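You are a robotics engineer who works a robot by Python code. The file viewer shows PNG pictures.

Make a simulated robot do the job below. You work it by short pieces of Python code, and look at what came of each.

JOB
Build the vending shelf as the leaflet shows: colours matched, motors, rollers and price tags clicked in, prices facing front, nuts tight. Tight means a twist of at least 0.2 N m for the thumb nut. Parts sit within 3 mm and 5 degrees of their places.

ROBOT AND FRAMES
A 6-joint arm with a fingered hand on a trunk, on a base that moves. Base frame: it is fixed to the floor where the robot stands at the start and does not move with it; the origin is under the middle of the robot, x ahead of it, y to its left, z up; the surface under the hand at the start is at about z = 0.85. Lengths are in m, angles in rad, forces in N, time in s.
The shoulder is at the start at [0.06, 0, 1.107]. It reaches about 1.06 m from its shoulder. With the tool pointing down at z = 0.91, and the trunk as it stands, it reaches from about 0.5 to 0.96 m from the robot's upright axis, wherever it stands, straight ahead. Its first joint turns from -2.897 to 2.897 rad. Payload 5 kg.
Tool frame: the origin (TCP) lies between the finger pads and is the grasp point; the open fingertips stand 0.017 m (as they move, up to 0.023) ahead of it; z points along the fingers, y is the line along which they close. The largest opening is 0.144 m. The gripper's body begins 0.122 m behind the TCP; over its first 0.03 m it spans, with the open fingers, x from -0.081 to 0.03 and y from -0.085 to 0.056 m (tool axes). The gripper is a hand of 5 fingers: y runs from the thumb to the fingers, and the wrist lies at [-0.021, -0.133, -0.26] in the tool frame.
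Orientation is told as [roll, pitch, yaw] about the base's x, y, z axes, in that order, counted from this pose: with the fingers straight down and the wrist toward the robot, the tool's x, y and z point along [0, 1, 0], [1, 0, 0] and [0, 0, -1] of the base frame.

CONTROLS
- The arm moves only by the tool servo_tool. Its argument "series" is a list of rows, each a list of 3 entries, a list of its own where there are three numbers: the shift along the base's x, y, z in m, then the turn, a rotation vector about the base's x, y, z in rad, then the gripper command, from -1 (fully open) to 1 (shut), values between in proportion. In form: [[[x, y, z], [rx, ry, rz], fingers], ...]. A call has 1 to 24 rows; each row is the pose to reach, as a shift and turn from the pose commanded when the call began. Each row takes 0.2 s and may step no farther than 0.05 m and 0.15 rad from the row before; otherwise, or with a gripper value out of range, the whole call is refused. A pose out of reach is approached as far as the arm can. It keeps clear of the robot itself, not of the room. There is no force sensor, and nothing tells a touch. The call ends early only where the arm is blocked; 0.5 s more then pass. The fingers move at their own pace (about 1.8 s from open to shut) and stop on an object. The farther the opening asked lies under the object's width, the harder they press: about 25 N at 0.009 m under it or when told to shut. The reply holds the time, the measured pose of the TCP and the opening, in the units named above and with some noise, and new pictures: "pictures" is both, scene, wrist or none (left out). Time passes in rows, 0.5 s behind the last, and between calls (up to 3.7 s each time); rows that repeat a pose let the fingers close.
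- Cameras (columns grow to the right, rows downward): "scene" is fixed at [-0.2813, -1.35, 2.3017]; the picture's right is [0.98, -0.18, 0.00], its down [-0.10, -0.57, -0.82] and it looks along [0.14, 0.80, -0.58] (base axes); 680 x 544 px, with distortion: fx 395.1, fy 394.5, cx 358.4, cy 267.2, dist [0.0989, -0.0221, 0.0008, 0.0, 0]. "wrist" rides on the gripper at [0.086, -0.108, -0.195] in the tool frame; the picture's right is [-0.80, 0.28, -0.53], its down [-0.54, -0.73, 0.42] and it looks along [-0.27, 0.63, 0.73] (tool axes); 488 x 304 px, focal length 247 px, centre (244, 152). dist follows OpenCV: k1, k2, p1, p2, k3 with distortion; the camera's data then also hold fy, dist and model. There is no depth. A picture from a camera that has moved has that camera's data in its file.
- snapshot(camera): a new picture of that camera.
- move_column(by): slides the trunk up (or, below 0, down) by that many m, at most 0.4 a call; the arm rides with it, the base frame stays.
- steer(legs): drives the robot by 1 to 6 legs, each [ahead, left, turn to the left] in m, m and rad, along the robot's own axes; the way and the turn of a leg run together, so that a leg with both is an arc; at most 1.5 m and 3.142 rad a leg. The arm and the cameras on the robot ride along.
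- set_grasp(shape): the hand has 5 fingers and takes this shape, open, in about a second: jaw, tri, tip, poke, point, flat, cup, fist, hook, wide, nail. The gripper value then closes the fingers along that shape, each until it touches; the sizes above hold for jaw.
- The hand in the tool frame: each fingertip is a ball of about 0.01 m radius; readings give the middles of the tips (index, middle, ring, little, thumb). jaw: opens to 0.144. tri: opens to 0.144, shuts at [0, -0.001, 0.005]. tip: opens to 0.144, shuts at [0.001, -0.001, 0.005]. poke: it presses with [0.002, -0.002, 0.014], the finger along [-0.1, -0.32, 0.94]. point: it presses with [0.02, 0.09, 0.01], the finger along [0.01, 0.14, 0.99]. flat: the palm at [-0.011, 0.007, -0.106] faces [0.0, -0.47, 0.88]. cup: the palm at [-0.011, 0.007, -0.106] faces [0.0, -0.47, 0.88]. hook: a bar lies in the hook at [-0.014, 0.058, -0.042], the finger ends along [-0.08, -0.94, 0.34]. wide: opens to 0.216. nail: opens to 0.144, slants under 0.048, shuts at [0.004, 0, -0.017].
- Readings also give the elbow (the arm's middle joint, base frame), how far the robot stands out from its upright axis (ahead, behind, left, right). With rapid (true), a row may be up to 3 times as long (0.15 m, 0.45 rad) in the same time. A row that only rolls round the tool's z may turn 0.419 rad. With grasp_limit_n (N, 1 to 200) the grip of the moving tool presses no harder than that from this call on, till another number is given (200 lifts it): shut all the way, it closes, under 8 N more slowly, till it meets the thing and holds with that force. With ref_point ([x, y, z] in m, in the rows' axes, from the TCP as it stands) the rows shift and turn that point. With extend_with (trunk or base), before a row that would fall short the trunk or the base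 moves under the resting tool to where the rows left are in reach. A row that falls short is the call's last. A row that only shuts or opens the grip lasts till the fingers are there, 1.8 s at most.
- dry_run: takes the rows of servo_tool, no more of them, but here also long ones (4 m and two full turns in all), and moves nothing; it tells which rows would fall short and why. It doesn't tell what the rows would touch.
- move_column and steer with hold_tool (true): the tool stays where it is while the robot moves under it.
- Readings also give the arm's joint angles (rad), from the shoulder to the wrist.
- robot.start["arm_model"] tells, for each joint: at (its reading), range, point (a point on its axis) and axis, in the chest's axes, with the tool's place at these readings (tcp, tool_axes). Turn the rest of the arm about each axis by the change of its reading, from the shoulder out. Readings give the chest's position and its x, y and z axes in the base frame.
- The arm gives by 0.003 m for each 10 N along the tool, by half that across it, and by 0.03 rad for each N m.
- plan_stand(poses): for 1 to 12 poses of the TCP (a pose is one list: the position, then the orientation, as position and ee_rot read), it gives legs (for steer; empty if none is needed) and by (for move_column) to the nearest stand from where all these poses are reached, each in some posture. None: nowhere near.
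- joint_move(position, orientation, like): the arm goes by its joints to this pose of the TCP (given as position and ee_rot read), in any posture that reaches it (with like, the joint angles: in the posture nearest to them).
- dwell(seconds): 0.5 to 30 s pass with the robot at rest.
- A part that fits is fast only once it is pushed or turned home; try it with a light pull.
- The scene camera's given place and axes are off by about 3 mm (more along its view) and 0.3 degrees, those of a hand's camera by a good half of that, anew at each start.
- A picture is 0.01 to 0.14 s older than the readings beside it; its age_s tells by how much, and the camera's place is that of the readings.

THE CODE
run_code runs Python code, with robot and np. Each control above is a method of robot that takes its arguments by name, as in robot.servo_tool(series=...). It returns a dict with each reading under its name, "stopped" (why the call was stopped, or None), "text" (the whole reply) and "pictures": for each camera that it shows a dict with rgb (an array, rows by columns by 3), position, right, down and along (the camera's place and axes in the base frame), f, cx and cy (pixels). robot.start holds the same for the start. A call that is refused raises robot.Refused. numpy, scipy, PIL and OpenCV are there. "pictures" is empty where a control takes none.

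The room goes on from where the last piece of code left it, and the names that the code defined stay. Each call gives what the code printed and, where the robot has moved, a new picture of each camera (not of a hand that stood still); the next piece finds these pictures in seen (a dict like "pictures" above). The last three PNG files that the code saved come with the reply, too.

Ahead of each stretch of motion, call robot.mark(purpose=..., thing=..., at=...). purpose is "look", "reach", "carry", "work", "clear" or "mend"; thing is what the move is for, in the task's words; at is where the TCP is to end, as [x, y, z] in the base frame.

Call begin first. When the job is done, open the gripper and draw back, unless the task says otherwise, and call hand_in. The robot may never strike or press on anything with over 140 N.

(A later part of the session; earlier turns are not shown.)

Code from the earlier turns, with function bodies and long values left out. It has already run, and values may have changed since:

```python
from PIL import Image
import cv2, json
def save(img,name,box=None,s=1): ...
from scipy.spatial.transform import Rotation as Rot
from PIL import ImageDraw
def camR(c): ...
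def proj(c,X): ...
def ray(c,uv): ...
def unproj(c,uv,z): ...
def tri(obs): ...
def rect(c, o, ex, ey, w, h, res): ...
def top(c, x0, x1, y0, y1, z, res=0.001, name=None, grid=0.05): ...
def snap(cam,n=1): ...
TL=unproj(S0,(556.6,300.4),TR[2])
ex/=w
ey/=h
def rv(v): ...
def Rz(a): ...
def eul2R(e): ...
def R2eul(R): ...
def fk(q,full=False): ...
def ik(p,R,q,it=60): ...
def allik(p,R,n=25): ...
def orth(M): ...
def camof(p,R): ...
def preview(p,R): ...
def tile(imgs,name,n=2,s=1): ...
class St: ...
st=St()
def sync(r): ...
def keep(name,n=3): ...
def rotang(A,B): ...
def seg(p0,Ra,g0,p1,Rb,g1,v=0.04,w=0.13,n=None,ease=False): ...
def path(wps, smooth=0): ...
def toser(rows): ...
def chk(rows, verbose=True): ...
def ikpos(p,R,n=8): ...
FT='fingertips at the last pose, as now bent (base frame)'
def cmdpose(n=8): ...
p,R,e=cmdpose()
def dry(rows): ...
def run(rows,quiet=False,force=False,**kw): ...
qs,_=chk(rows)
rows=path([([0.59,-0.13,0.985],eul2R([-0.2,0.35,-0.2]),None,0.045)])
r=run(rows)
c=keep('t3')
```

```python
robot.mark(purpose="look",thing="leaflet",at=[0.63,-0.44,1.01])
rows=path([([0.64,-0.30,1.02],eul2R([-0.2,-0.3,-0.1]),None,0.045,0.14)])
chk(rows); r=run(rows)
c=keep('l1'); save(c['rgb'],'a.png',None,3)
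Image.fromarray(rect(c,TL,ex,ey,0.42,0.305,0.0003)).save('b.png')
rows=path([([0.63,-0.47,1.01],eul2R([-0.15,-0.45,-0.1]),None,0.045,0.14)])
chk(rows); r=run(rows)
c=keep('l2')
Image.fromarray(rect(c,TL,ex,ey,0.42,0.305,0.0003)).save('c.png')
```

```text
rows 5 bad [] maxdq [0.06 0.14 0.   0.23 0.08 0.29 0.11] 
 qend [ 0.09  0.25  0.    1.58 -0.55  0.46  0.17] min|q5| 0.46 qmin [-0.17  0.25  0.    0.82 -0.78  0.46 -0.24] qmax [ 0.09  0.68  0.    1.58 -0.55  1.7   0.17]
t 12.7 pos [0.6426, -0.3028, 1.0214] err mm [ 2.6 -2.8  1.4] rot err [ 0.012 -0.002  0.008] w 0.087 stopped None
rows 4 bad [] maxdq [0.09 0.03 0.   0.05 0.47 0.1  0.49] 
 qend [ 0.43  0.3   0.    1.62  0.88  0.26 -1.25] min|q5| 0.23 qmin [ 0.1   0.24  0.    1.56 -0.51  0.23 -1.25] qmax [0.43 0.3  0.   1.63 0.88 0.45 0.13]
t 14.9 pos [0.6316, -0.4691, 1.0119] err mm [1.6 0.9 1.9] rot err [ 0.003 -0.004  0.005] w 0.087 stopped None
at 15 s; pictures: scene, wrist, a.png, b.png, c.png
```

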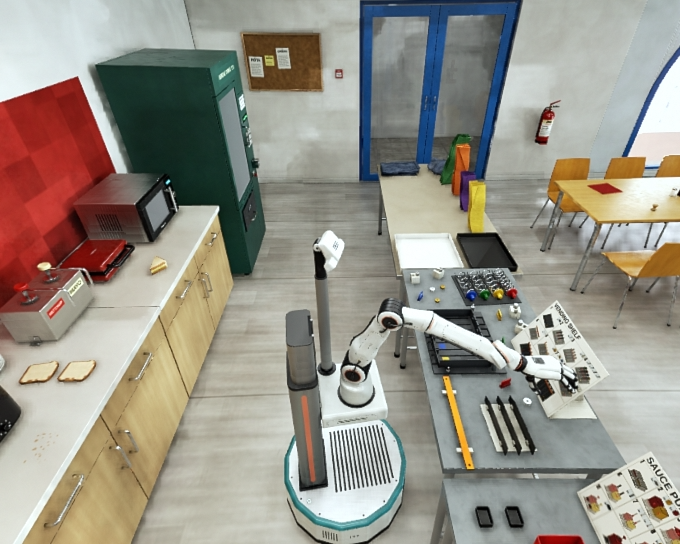

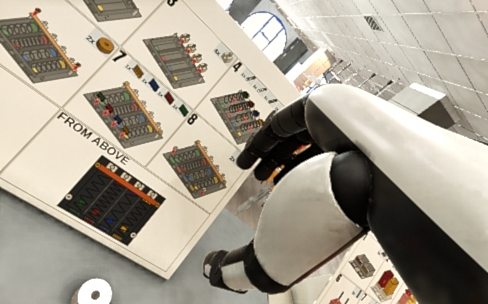

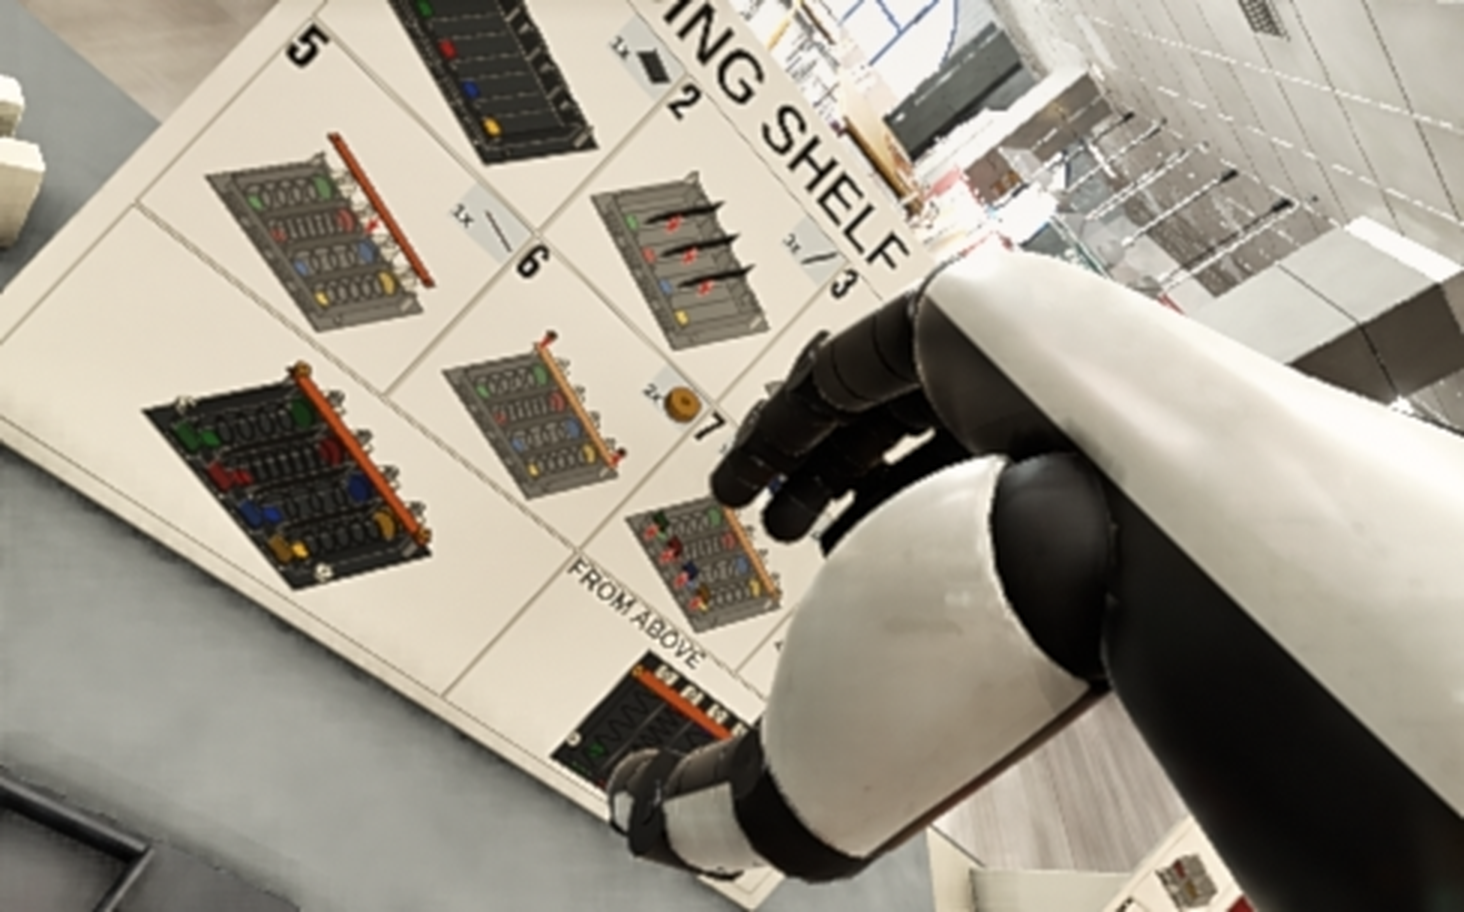

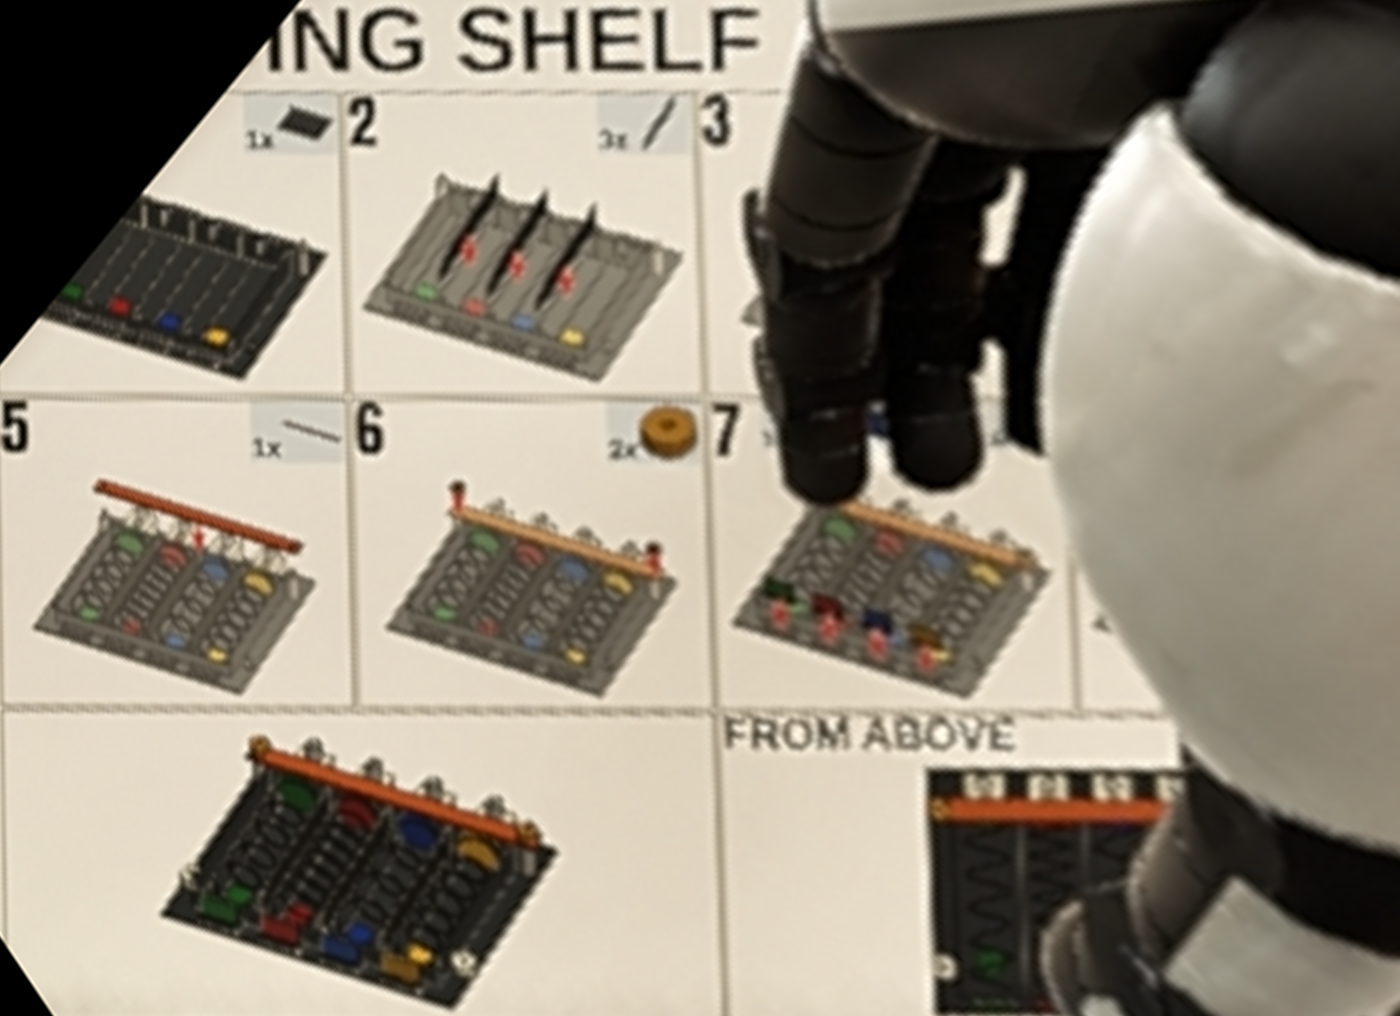

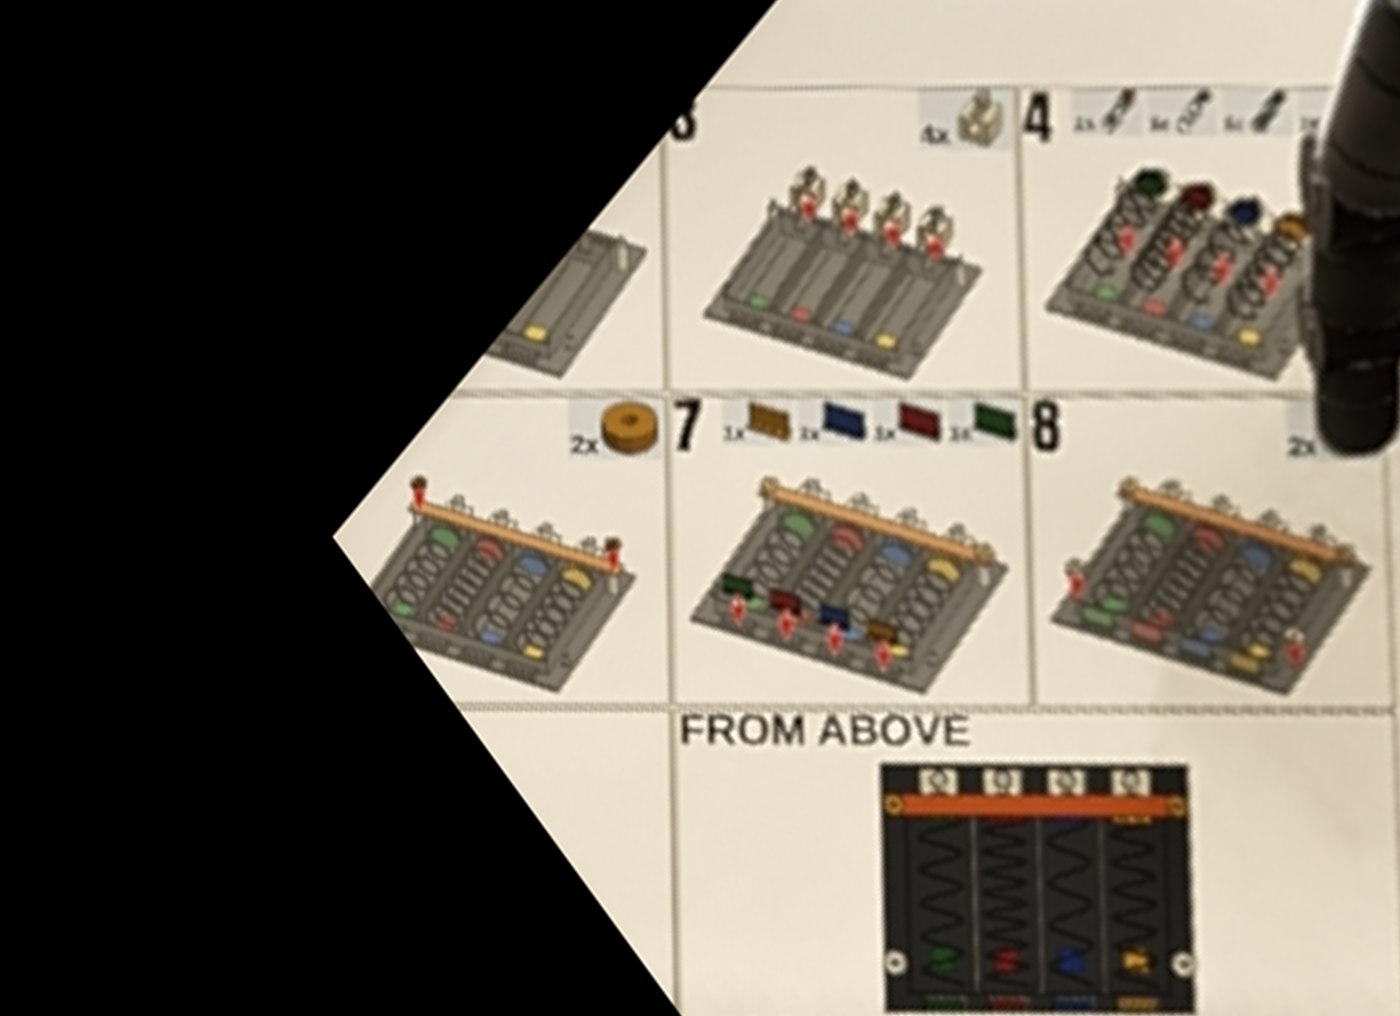

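```python
V=st.views
def lf(c,a0,b0,w,h,res=0.00012): return rect(c,TL+ex*a0+ey*b0,ex,ey,w,h,res)
tile([lf(V['l2'],0.255,0.22,0.11,0.09,0.00015),lf(V['l2'],0.205,0.025,0.11,0.09,0.00015),lf(V['l1'],0.1,0.025,0.11,0.09,0.00015),lf(V['t3'],0.1,0.025,0.11,0.09,0.00015)],'a.png',2)
def crop(c,box,s=8):
    im=Image.fromarray(c['rgb']).crop(box); return np.array(im.resize((im.width*s,im.height*s),Image.BICUBIC))
def gam(img,g=0.6): return (255*(img/255.)**g).astype(np.uint8)
tile([gam(crop(V['w1'],(130,10,270,125),6)),gam(crop(V['t1'],(190,45,330,160),6))],'b.png',2)
```

```text
at 15 s; pictures: a.png, b.png
```

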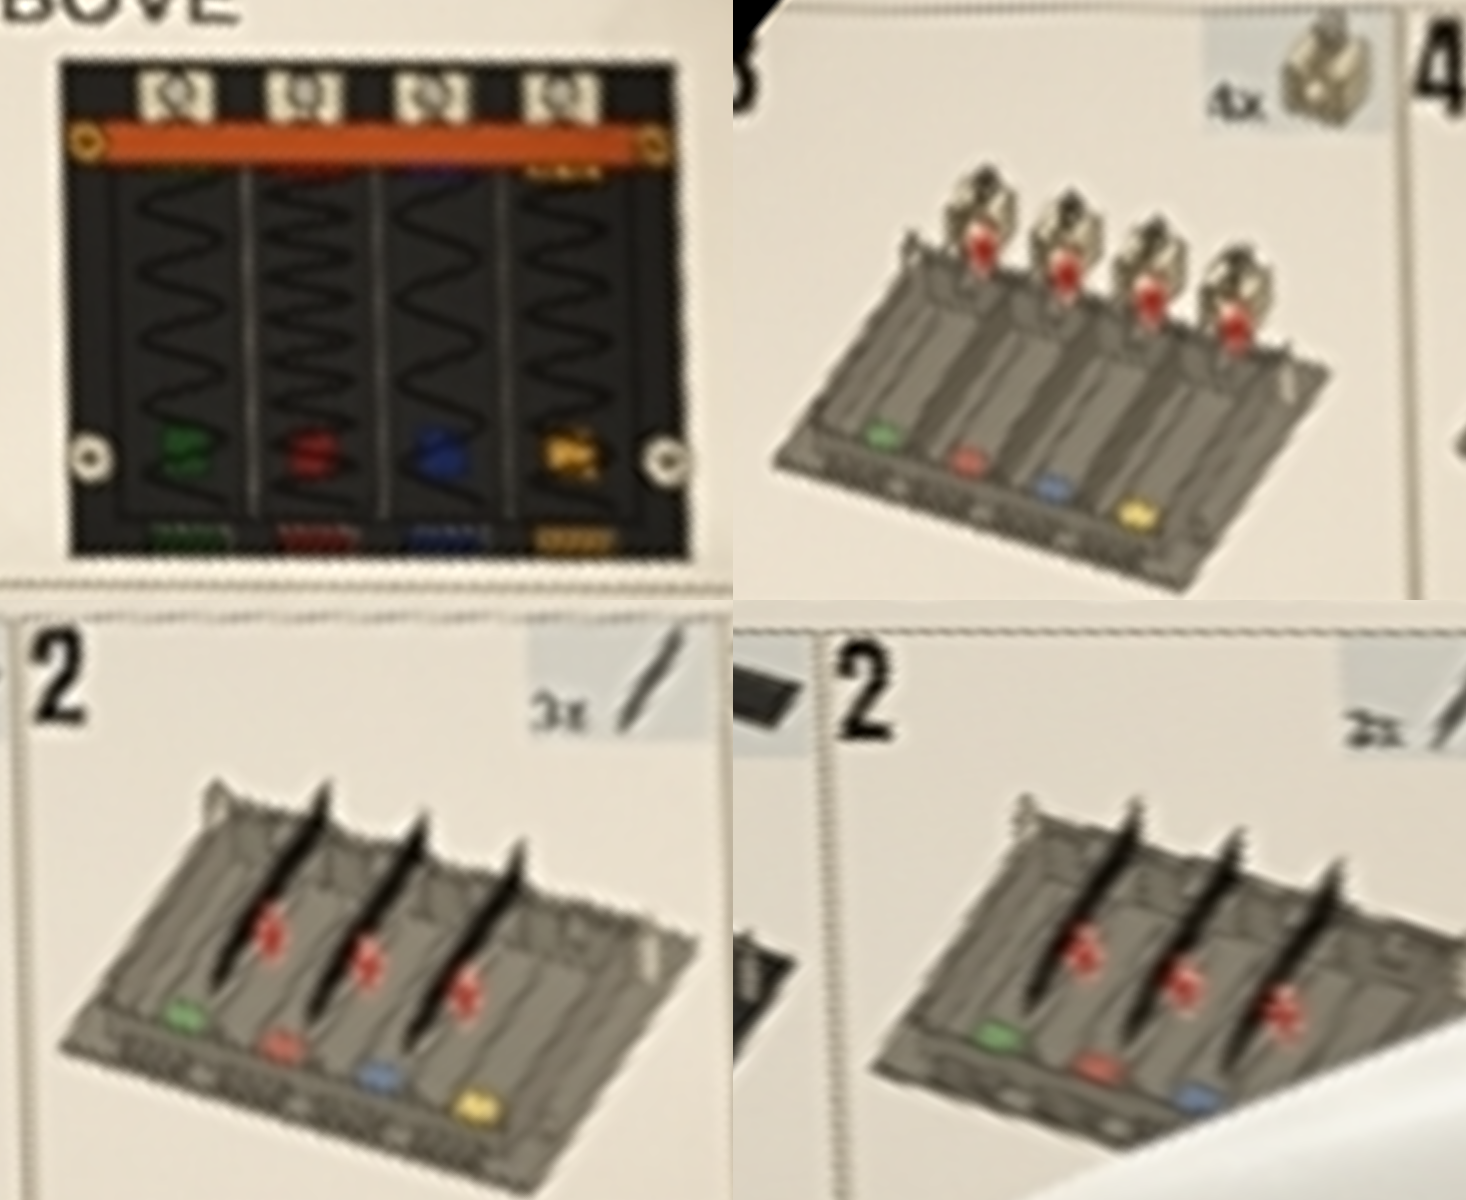

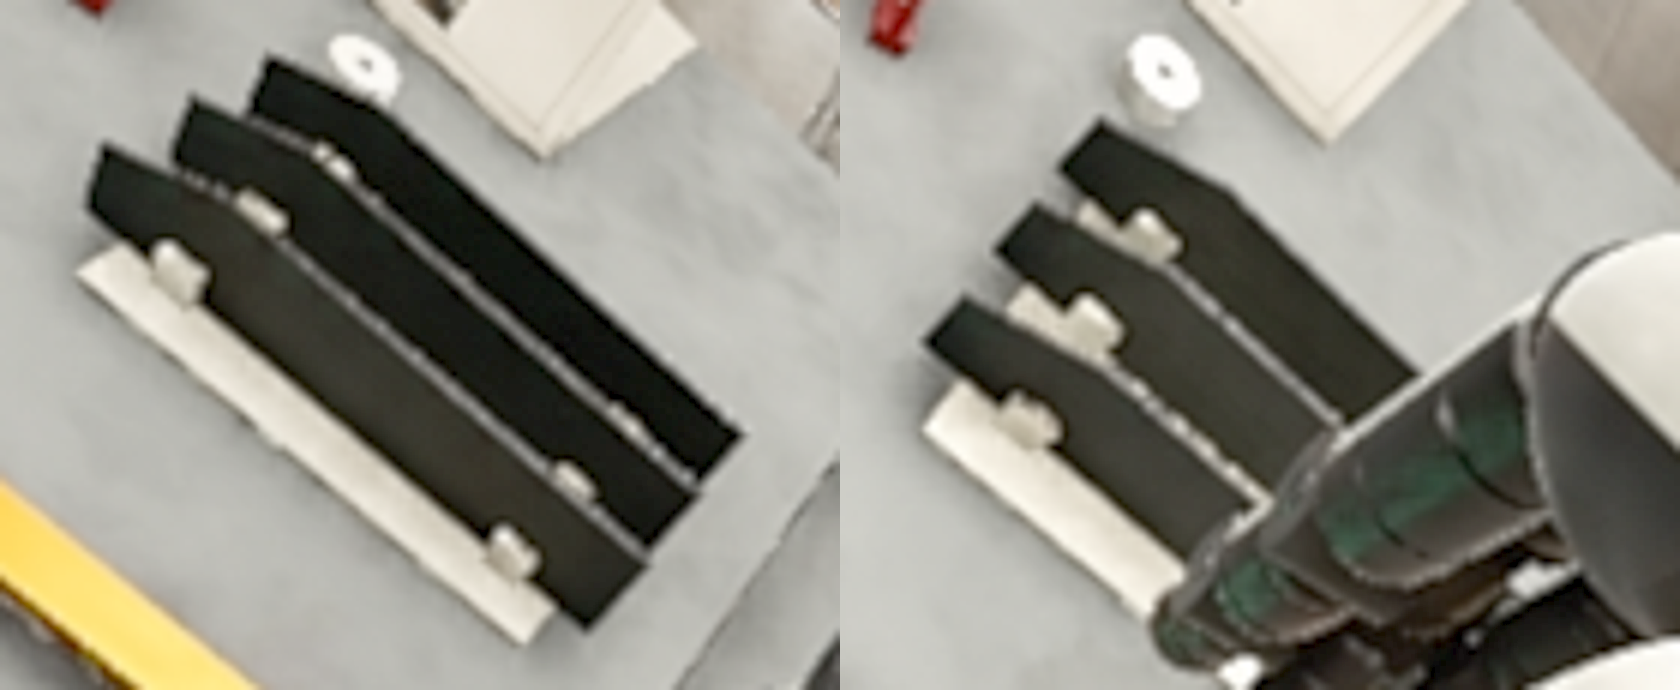

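```python
from scipy import ndimage as ndi, optimize as opt
def rect(c,o,ex,ey,w,h,res):
    U,Vv=np.meshgrid((np.arange(int(round(w/res)))+.5)*res,(np.arange(int(round(h/res)))+.5)*res)
    X=np.asarray(o)+U[...,None]*np.asarray(ex)+Vv[...,None]*np.asarray(ey)
    uv=(proj(c,X)-0.5).astype(np.float32)
    return cv2.remap(c['rgb'],uv[...,0],uv[...,1],cv2.INTER_CUBIC)
def zoom(c,box,s=8,g=0.7,step=10,name=None,lines=None,pts=None):
    x0,y0,x1,y1=box
    im=Image.fromarray(gam(crop(c,box,s),g)); d=ImageDraw.Draw(im,'RGBA')
    for x in range((x0+step-1)//step*step,x1,step):
        d.line([((x-x0)*s,0),((x-x0)*s,8)],fill=(255,0,255,255)); d.text(((x-x0)*s+2,8),str(x),fill=(255,0,255,255))
        for y in range((y0+step-1)//step*step,y1,step): d.ellipse([(x-x0)*s-1,(y-y0)*s-1,(x-x0)*s+1,(y-y0)*s+1],fill=(0,255,255,200))
    for y in range((y0+step-1)//step*step,y1,step):
        d.line([(0,(y-y0)*s),(8,(y-y0)*s)],fill=(255,0,255,255)); d.text((10,(y-y0)*s-5),str(y),fill=(255,0,255,255))
    for L in (lines or []):
        col=(255,60,0,200)
        if isinstance(L,tuple): L,col=L
        uv=(proj(c,np.array(L))-[x0,y0])*s; d.line([tuple(p) for p in uv],fill=col,width=1)
    if pts is not None:
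        for p in (proj(c,np.array(pts))-[x0,y0])*s: d.ellipse([p[0]-1.2,p[1]-1.2,p[0]+1.2,p[1]+1.2],fill=(255,40,0,255))
    if name: im.save(name)
    return np.array(im)
def colmask(img,col):
    f=img.astype(float);r,g,b=f[...,0],f[...,1],f[...,2]
    return {'r':r-(g+b)/2,'g':g-(r+b)/2,'b':b-(r+g)/2,'y':(r+g)/2-b}[col]
def quad(c,col,uv):
    m=colmask(c['rgb'],col); u,v=int(uv[0]),int(uv[1]); lvl=np.median(m[v-2:v+3,u-2:u+3])
    s=8; M=cv2.resize(m,None,fx=s,fy=s,interpolation=cv2.INTER_LINEAR)
    lab,_=ndi.label(M>lvl*0.5); B=(lab==lab[v*s,u*s]).astype(np.uint8)
    cn=max(cv2.findContours(B,cv2.RETR_EXTERNAL,cv2.CHAIN_APPROX_NONE)[0],key=len)
    ap=cv2.approxPolyDP(cn,3*s,True)[:,0].astype(float); pts=cn[:,0].astype(float)
    if len(ap)!=4: return None
    Ls=[]
    for i in range(4):
        a,b=ap[i],ap[(i+1)%4];d=(b-a)/np.linalg.norm(b-a);n=np.array([-d[1],d[0]]);t=(pts-a)@d/np.linalg.norm(b-a)
        k=pts[(np.abs((pts-a)@n)<1.5*s)&(t>.15)&(t<.85)];mu=k.mean(0);n=np.linalg.svd(k-mu)[2][1];Ls.append((n,n@mu))
    return np.array([(np.linalg.solve(np.array([Ls[i-1][0],Ls[i][0]]),[Ls[i-1][1],Ls[i][1]])+.5)/s for i in range(4)])
Q={}
for vn,col,uv in [('w0','y',(42,100)),('t1','y',(40,43)),('t2','y',(177,247)),('t2','b',(117,217)),('t2','r',(40,179))]:
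    q=quad(V[vn],col,uv); X=np.array([unproj(V[vn],k,0.85) for k in q]); m=X.mean(0); o=np.argsort(np.arctan2(X[:,1]-m[1],X[:,0]-m[0])); Q[vn,col]=q[o]; print(vn,col,q[o].round(2).tolist(),m)
for i in range(4): print(tri([(V[vn],Q[vn,'y'][i]) for vn in ['w0','t1','t2']]))
zoom(V['t2'],(60,0,270,160),7,0.6,name='a.png')
zoom(V['t3'],(0,60,210,260),7,0.6,name='b.png')
zoom(V['w0'],(0,0,200,170),7,0.6,name='c.png')
```

```text
w0 y [[41.8, 112.27], [60.43, 101.74], [42.82, 88.05], [22.82, 98.06]] [ 0.3492 -0.1494  0.85  ]
t1 y [[41.47, 56.67], [60.21, 46.03], [39.42, 29.51], [19.03, 39.79]] [ 0.3504 -0.1488  0.85  ]
t2 y [[181.53, 263.44], [192.85, 240.77], [174.51, 230.65], [162.14, 253.81]] [ 0.3425 -0.1579  0.85  ]
t2 b [[122.08, 235.01], [137.42, 211.42], [114.35, 199.38], [97.95, 223.4]] [ 0.3552 -0.0709  0.85  ]
t2 r [[45.78, 199.27], [66.9, 174.05], [36.85, 158.16], [13.29, 184.13]] [0.3678 0.016  0.85  ]
(array([ 0.3262, -0.1667,  0.8606]), [array([-0.5, -0.1]), array([-0.3,  0.4]), array([ 0.6, -0.5])])
(array([ 0.3567, -0.1712,  0.8603]), [array([-0.5, -0.1]), array([-0.3,  0.4]), array([ 0.7, -0.5])])
(array([ 0.3614, -0.1406,  0.8603]), [array([-0.4, -0.1]), array([-0.2,  0.3]), array([ 0.6, -0.4])])
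(array([ 0.3307, -0.1363,  0.8604]), [array([-0.3, -0.1]), array([-0.1,  0.3]), array([ 0.3, -0.2])])
at 15 s; pictures: a.png, b.png, c.png
```

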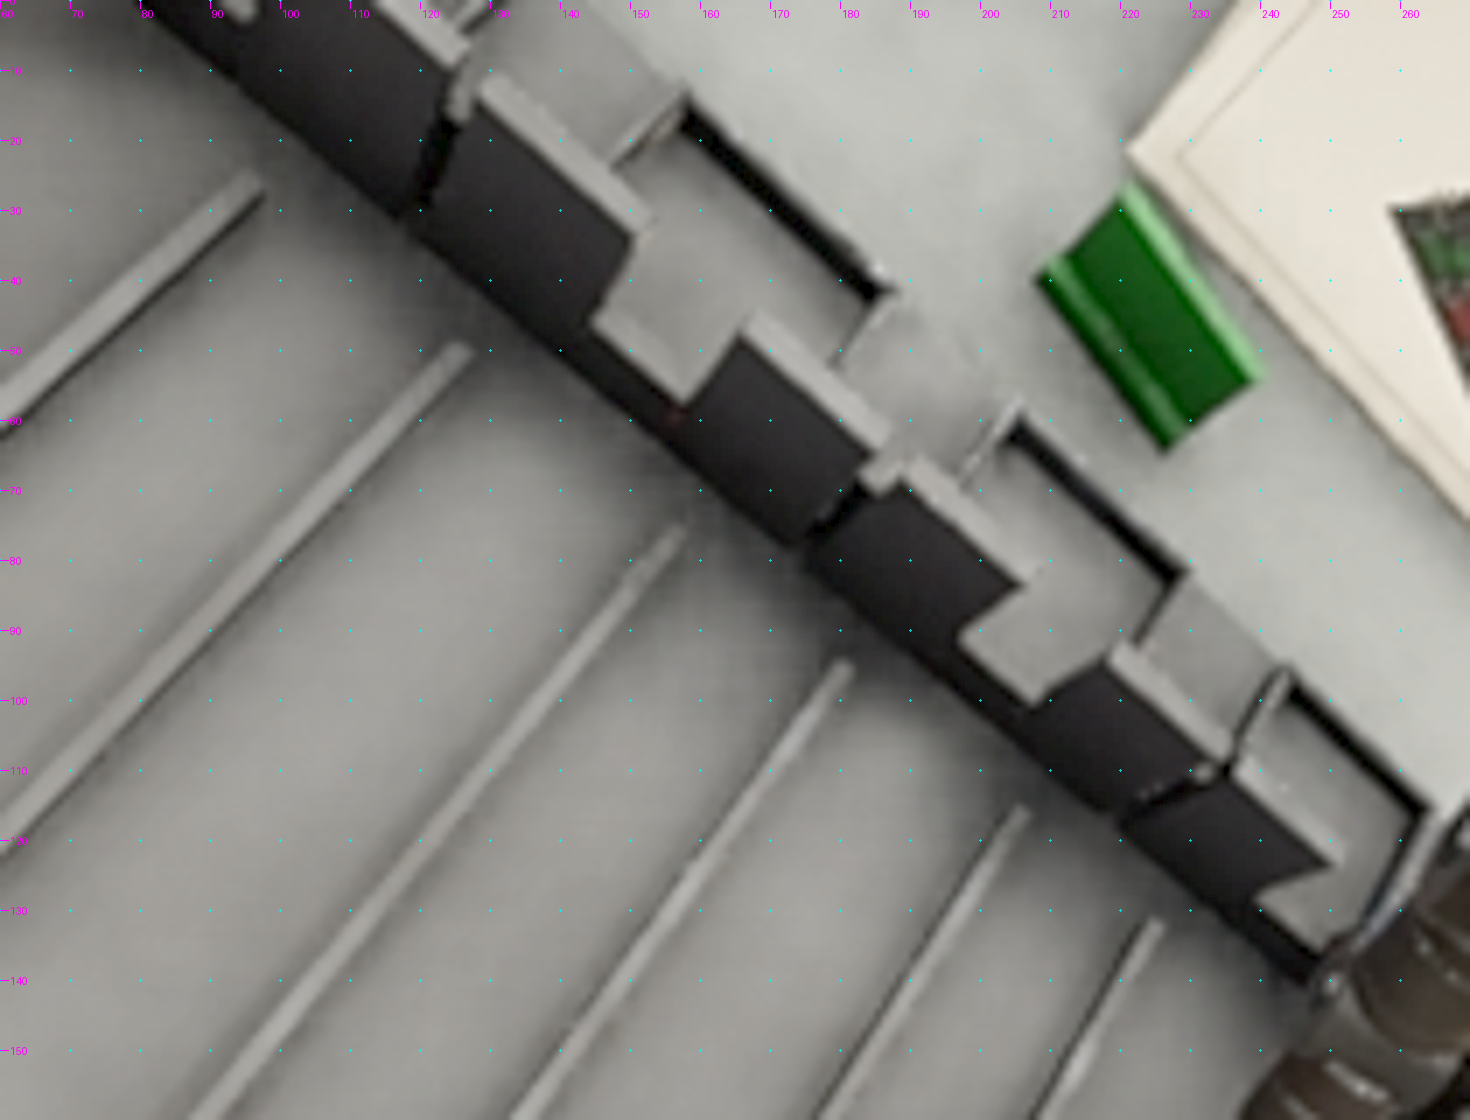

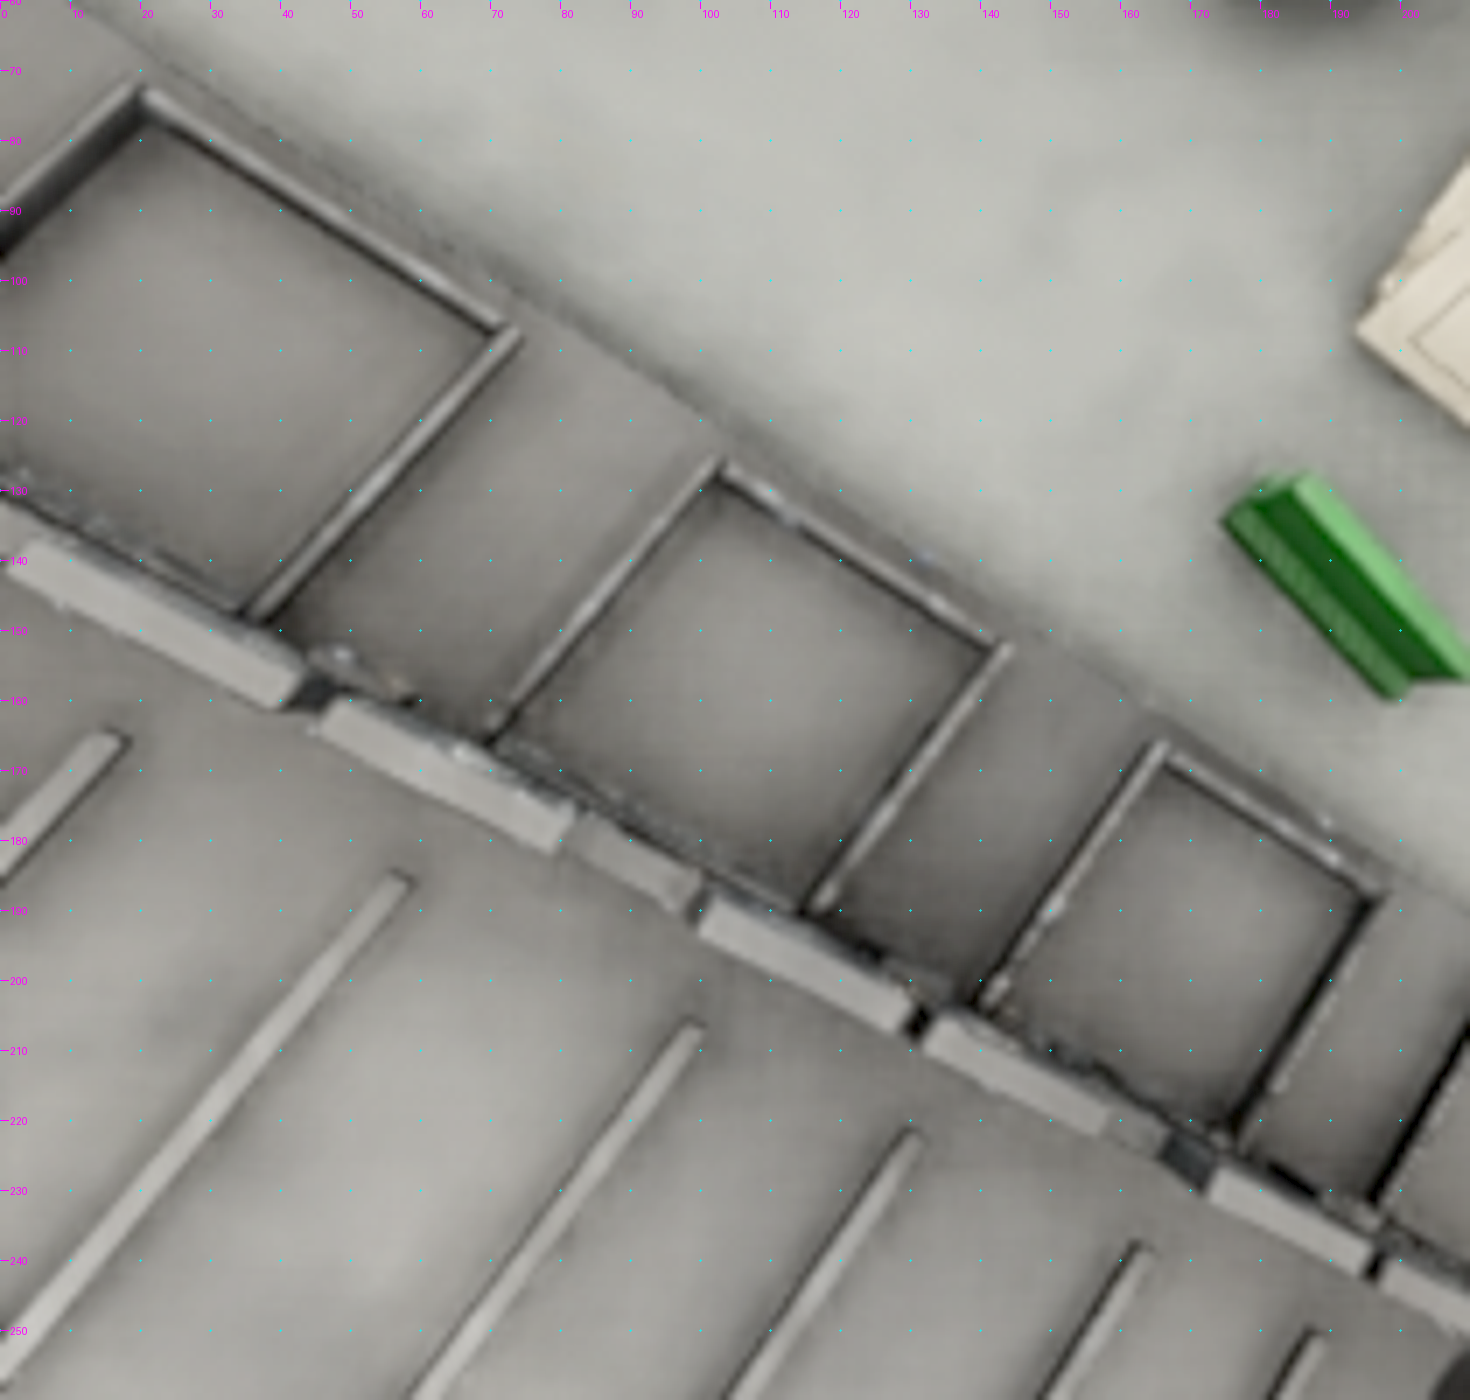

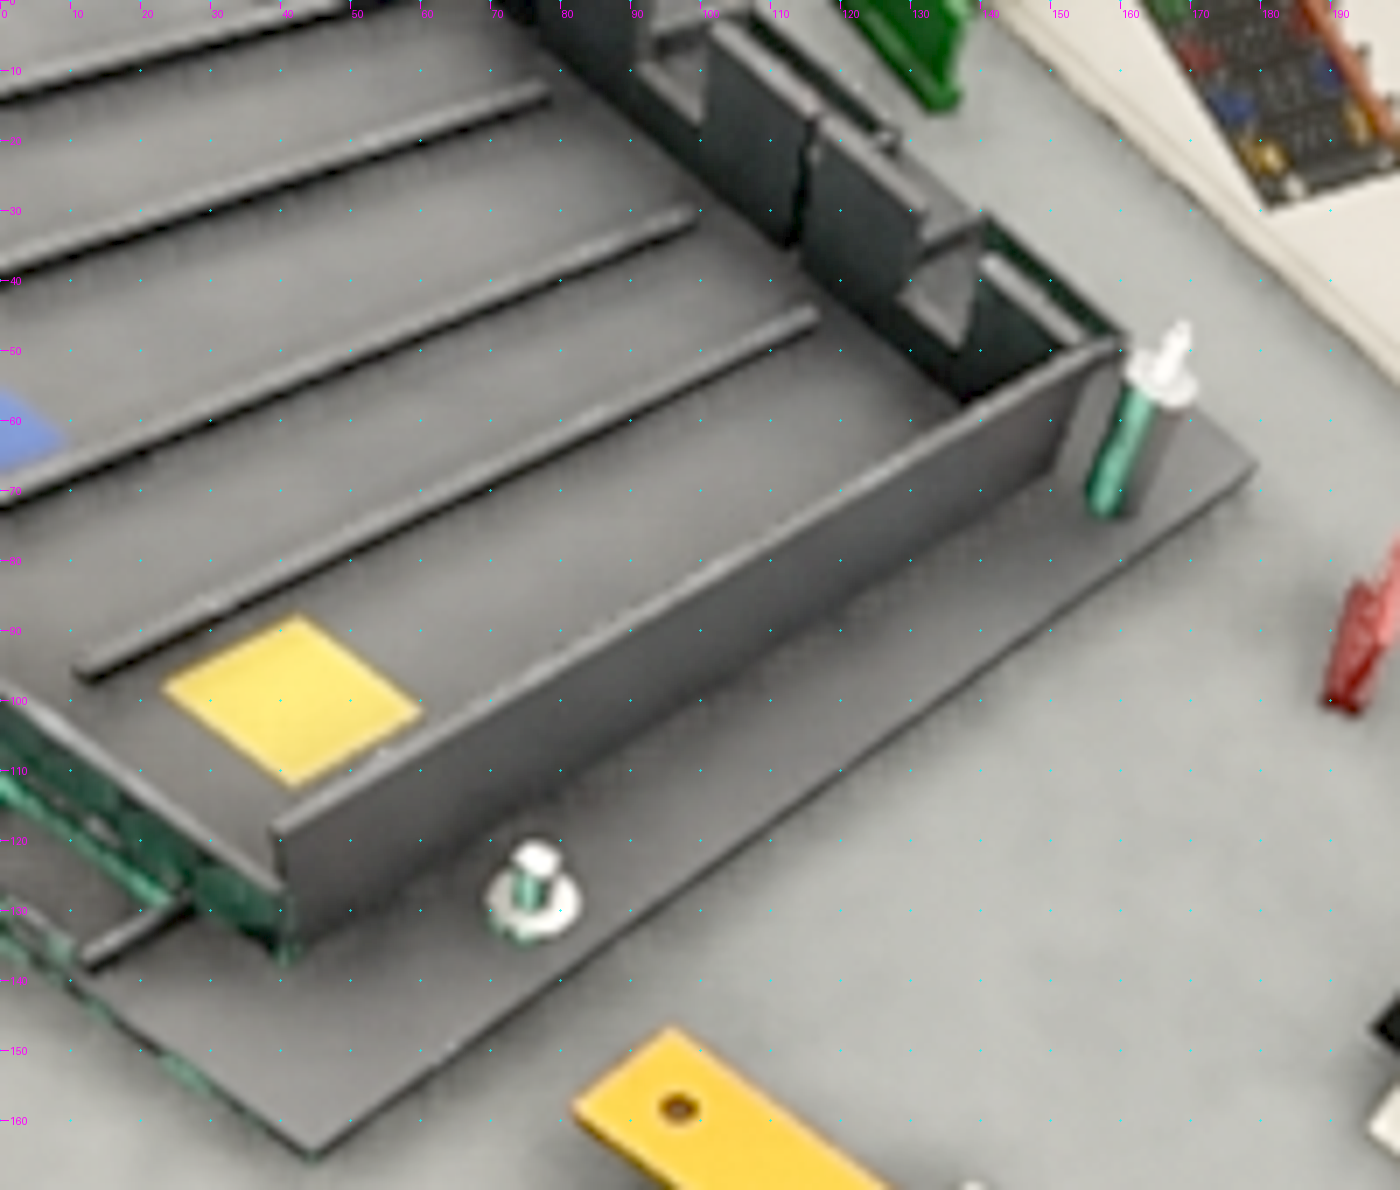

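```python
zoom(V['t2'],(0,190,215,304),7,0.6,name='a.png')
zoom(V['t1'],(0,0,200,130),7,0.6,name='b.png')
zoom(V['t3'],(140,150,270,290),8,0.6,name='c.png')
```

```text
at 15 s; pictures: a.png, b.png, c.png
```

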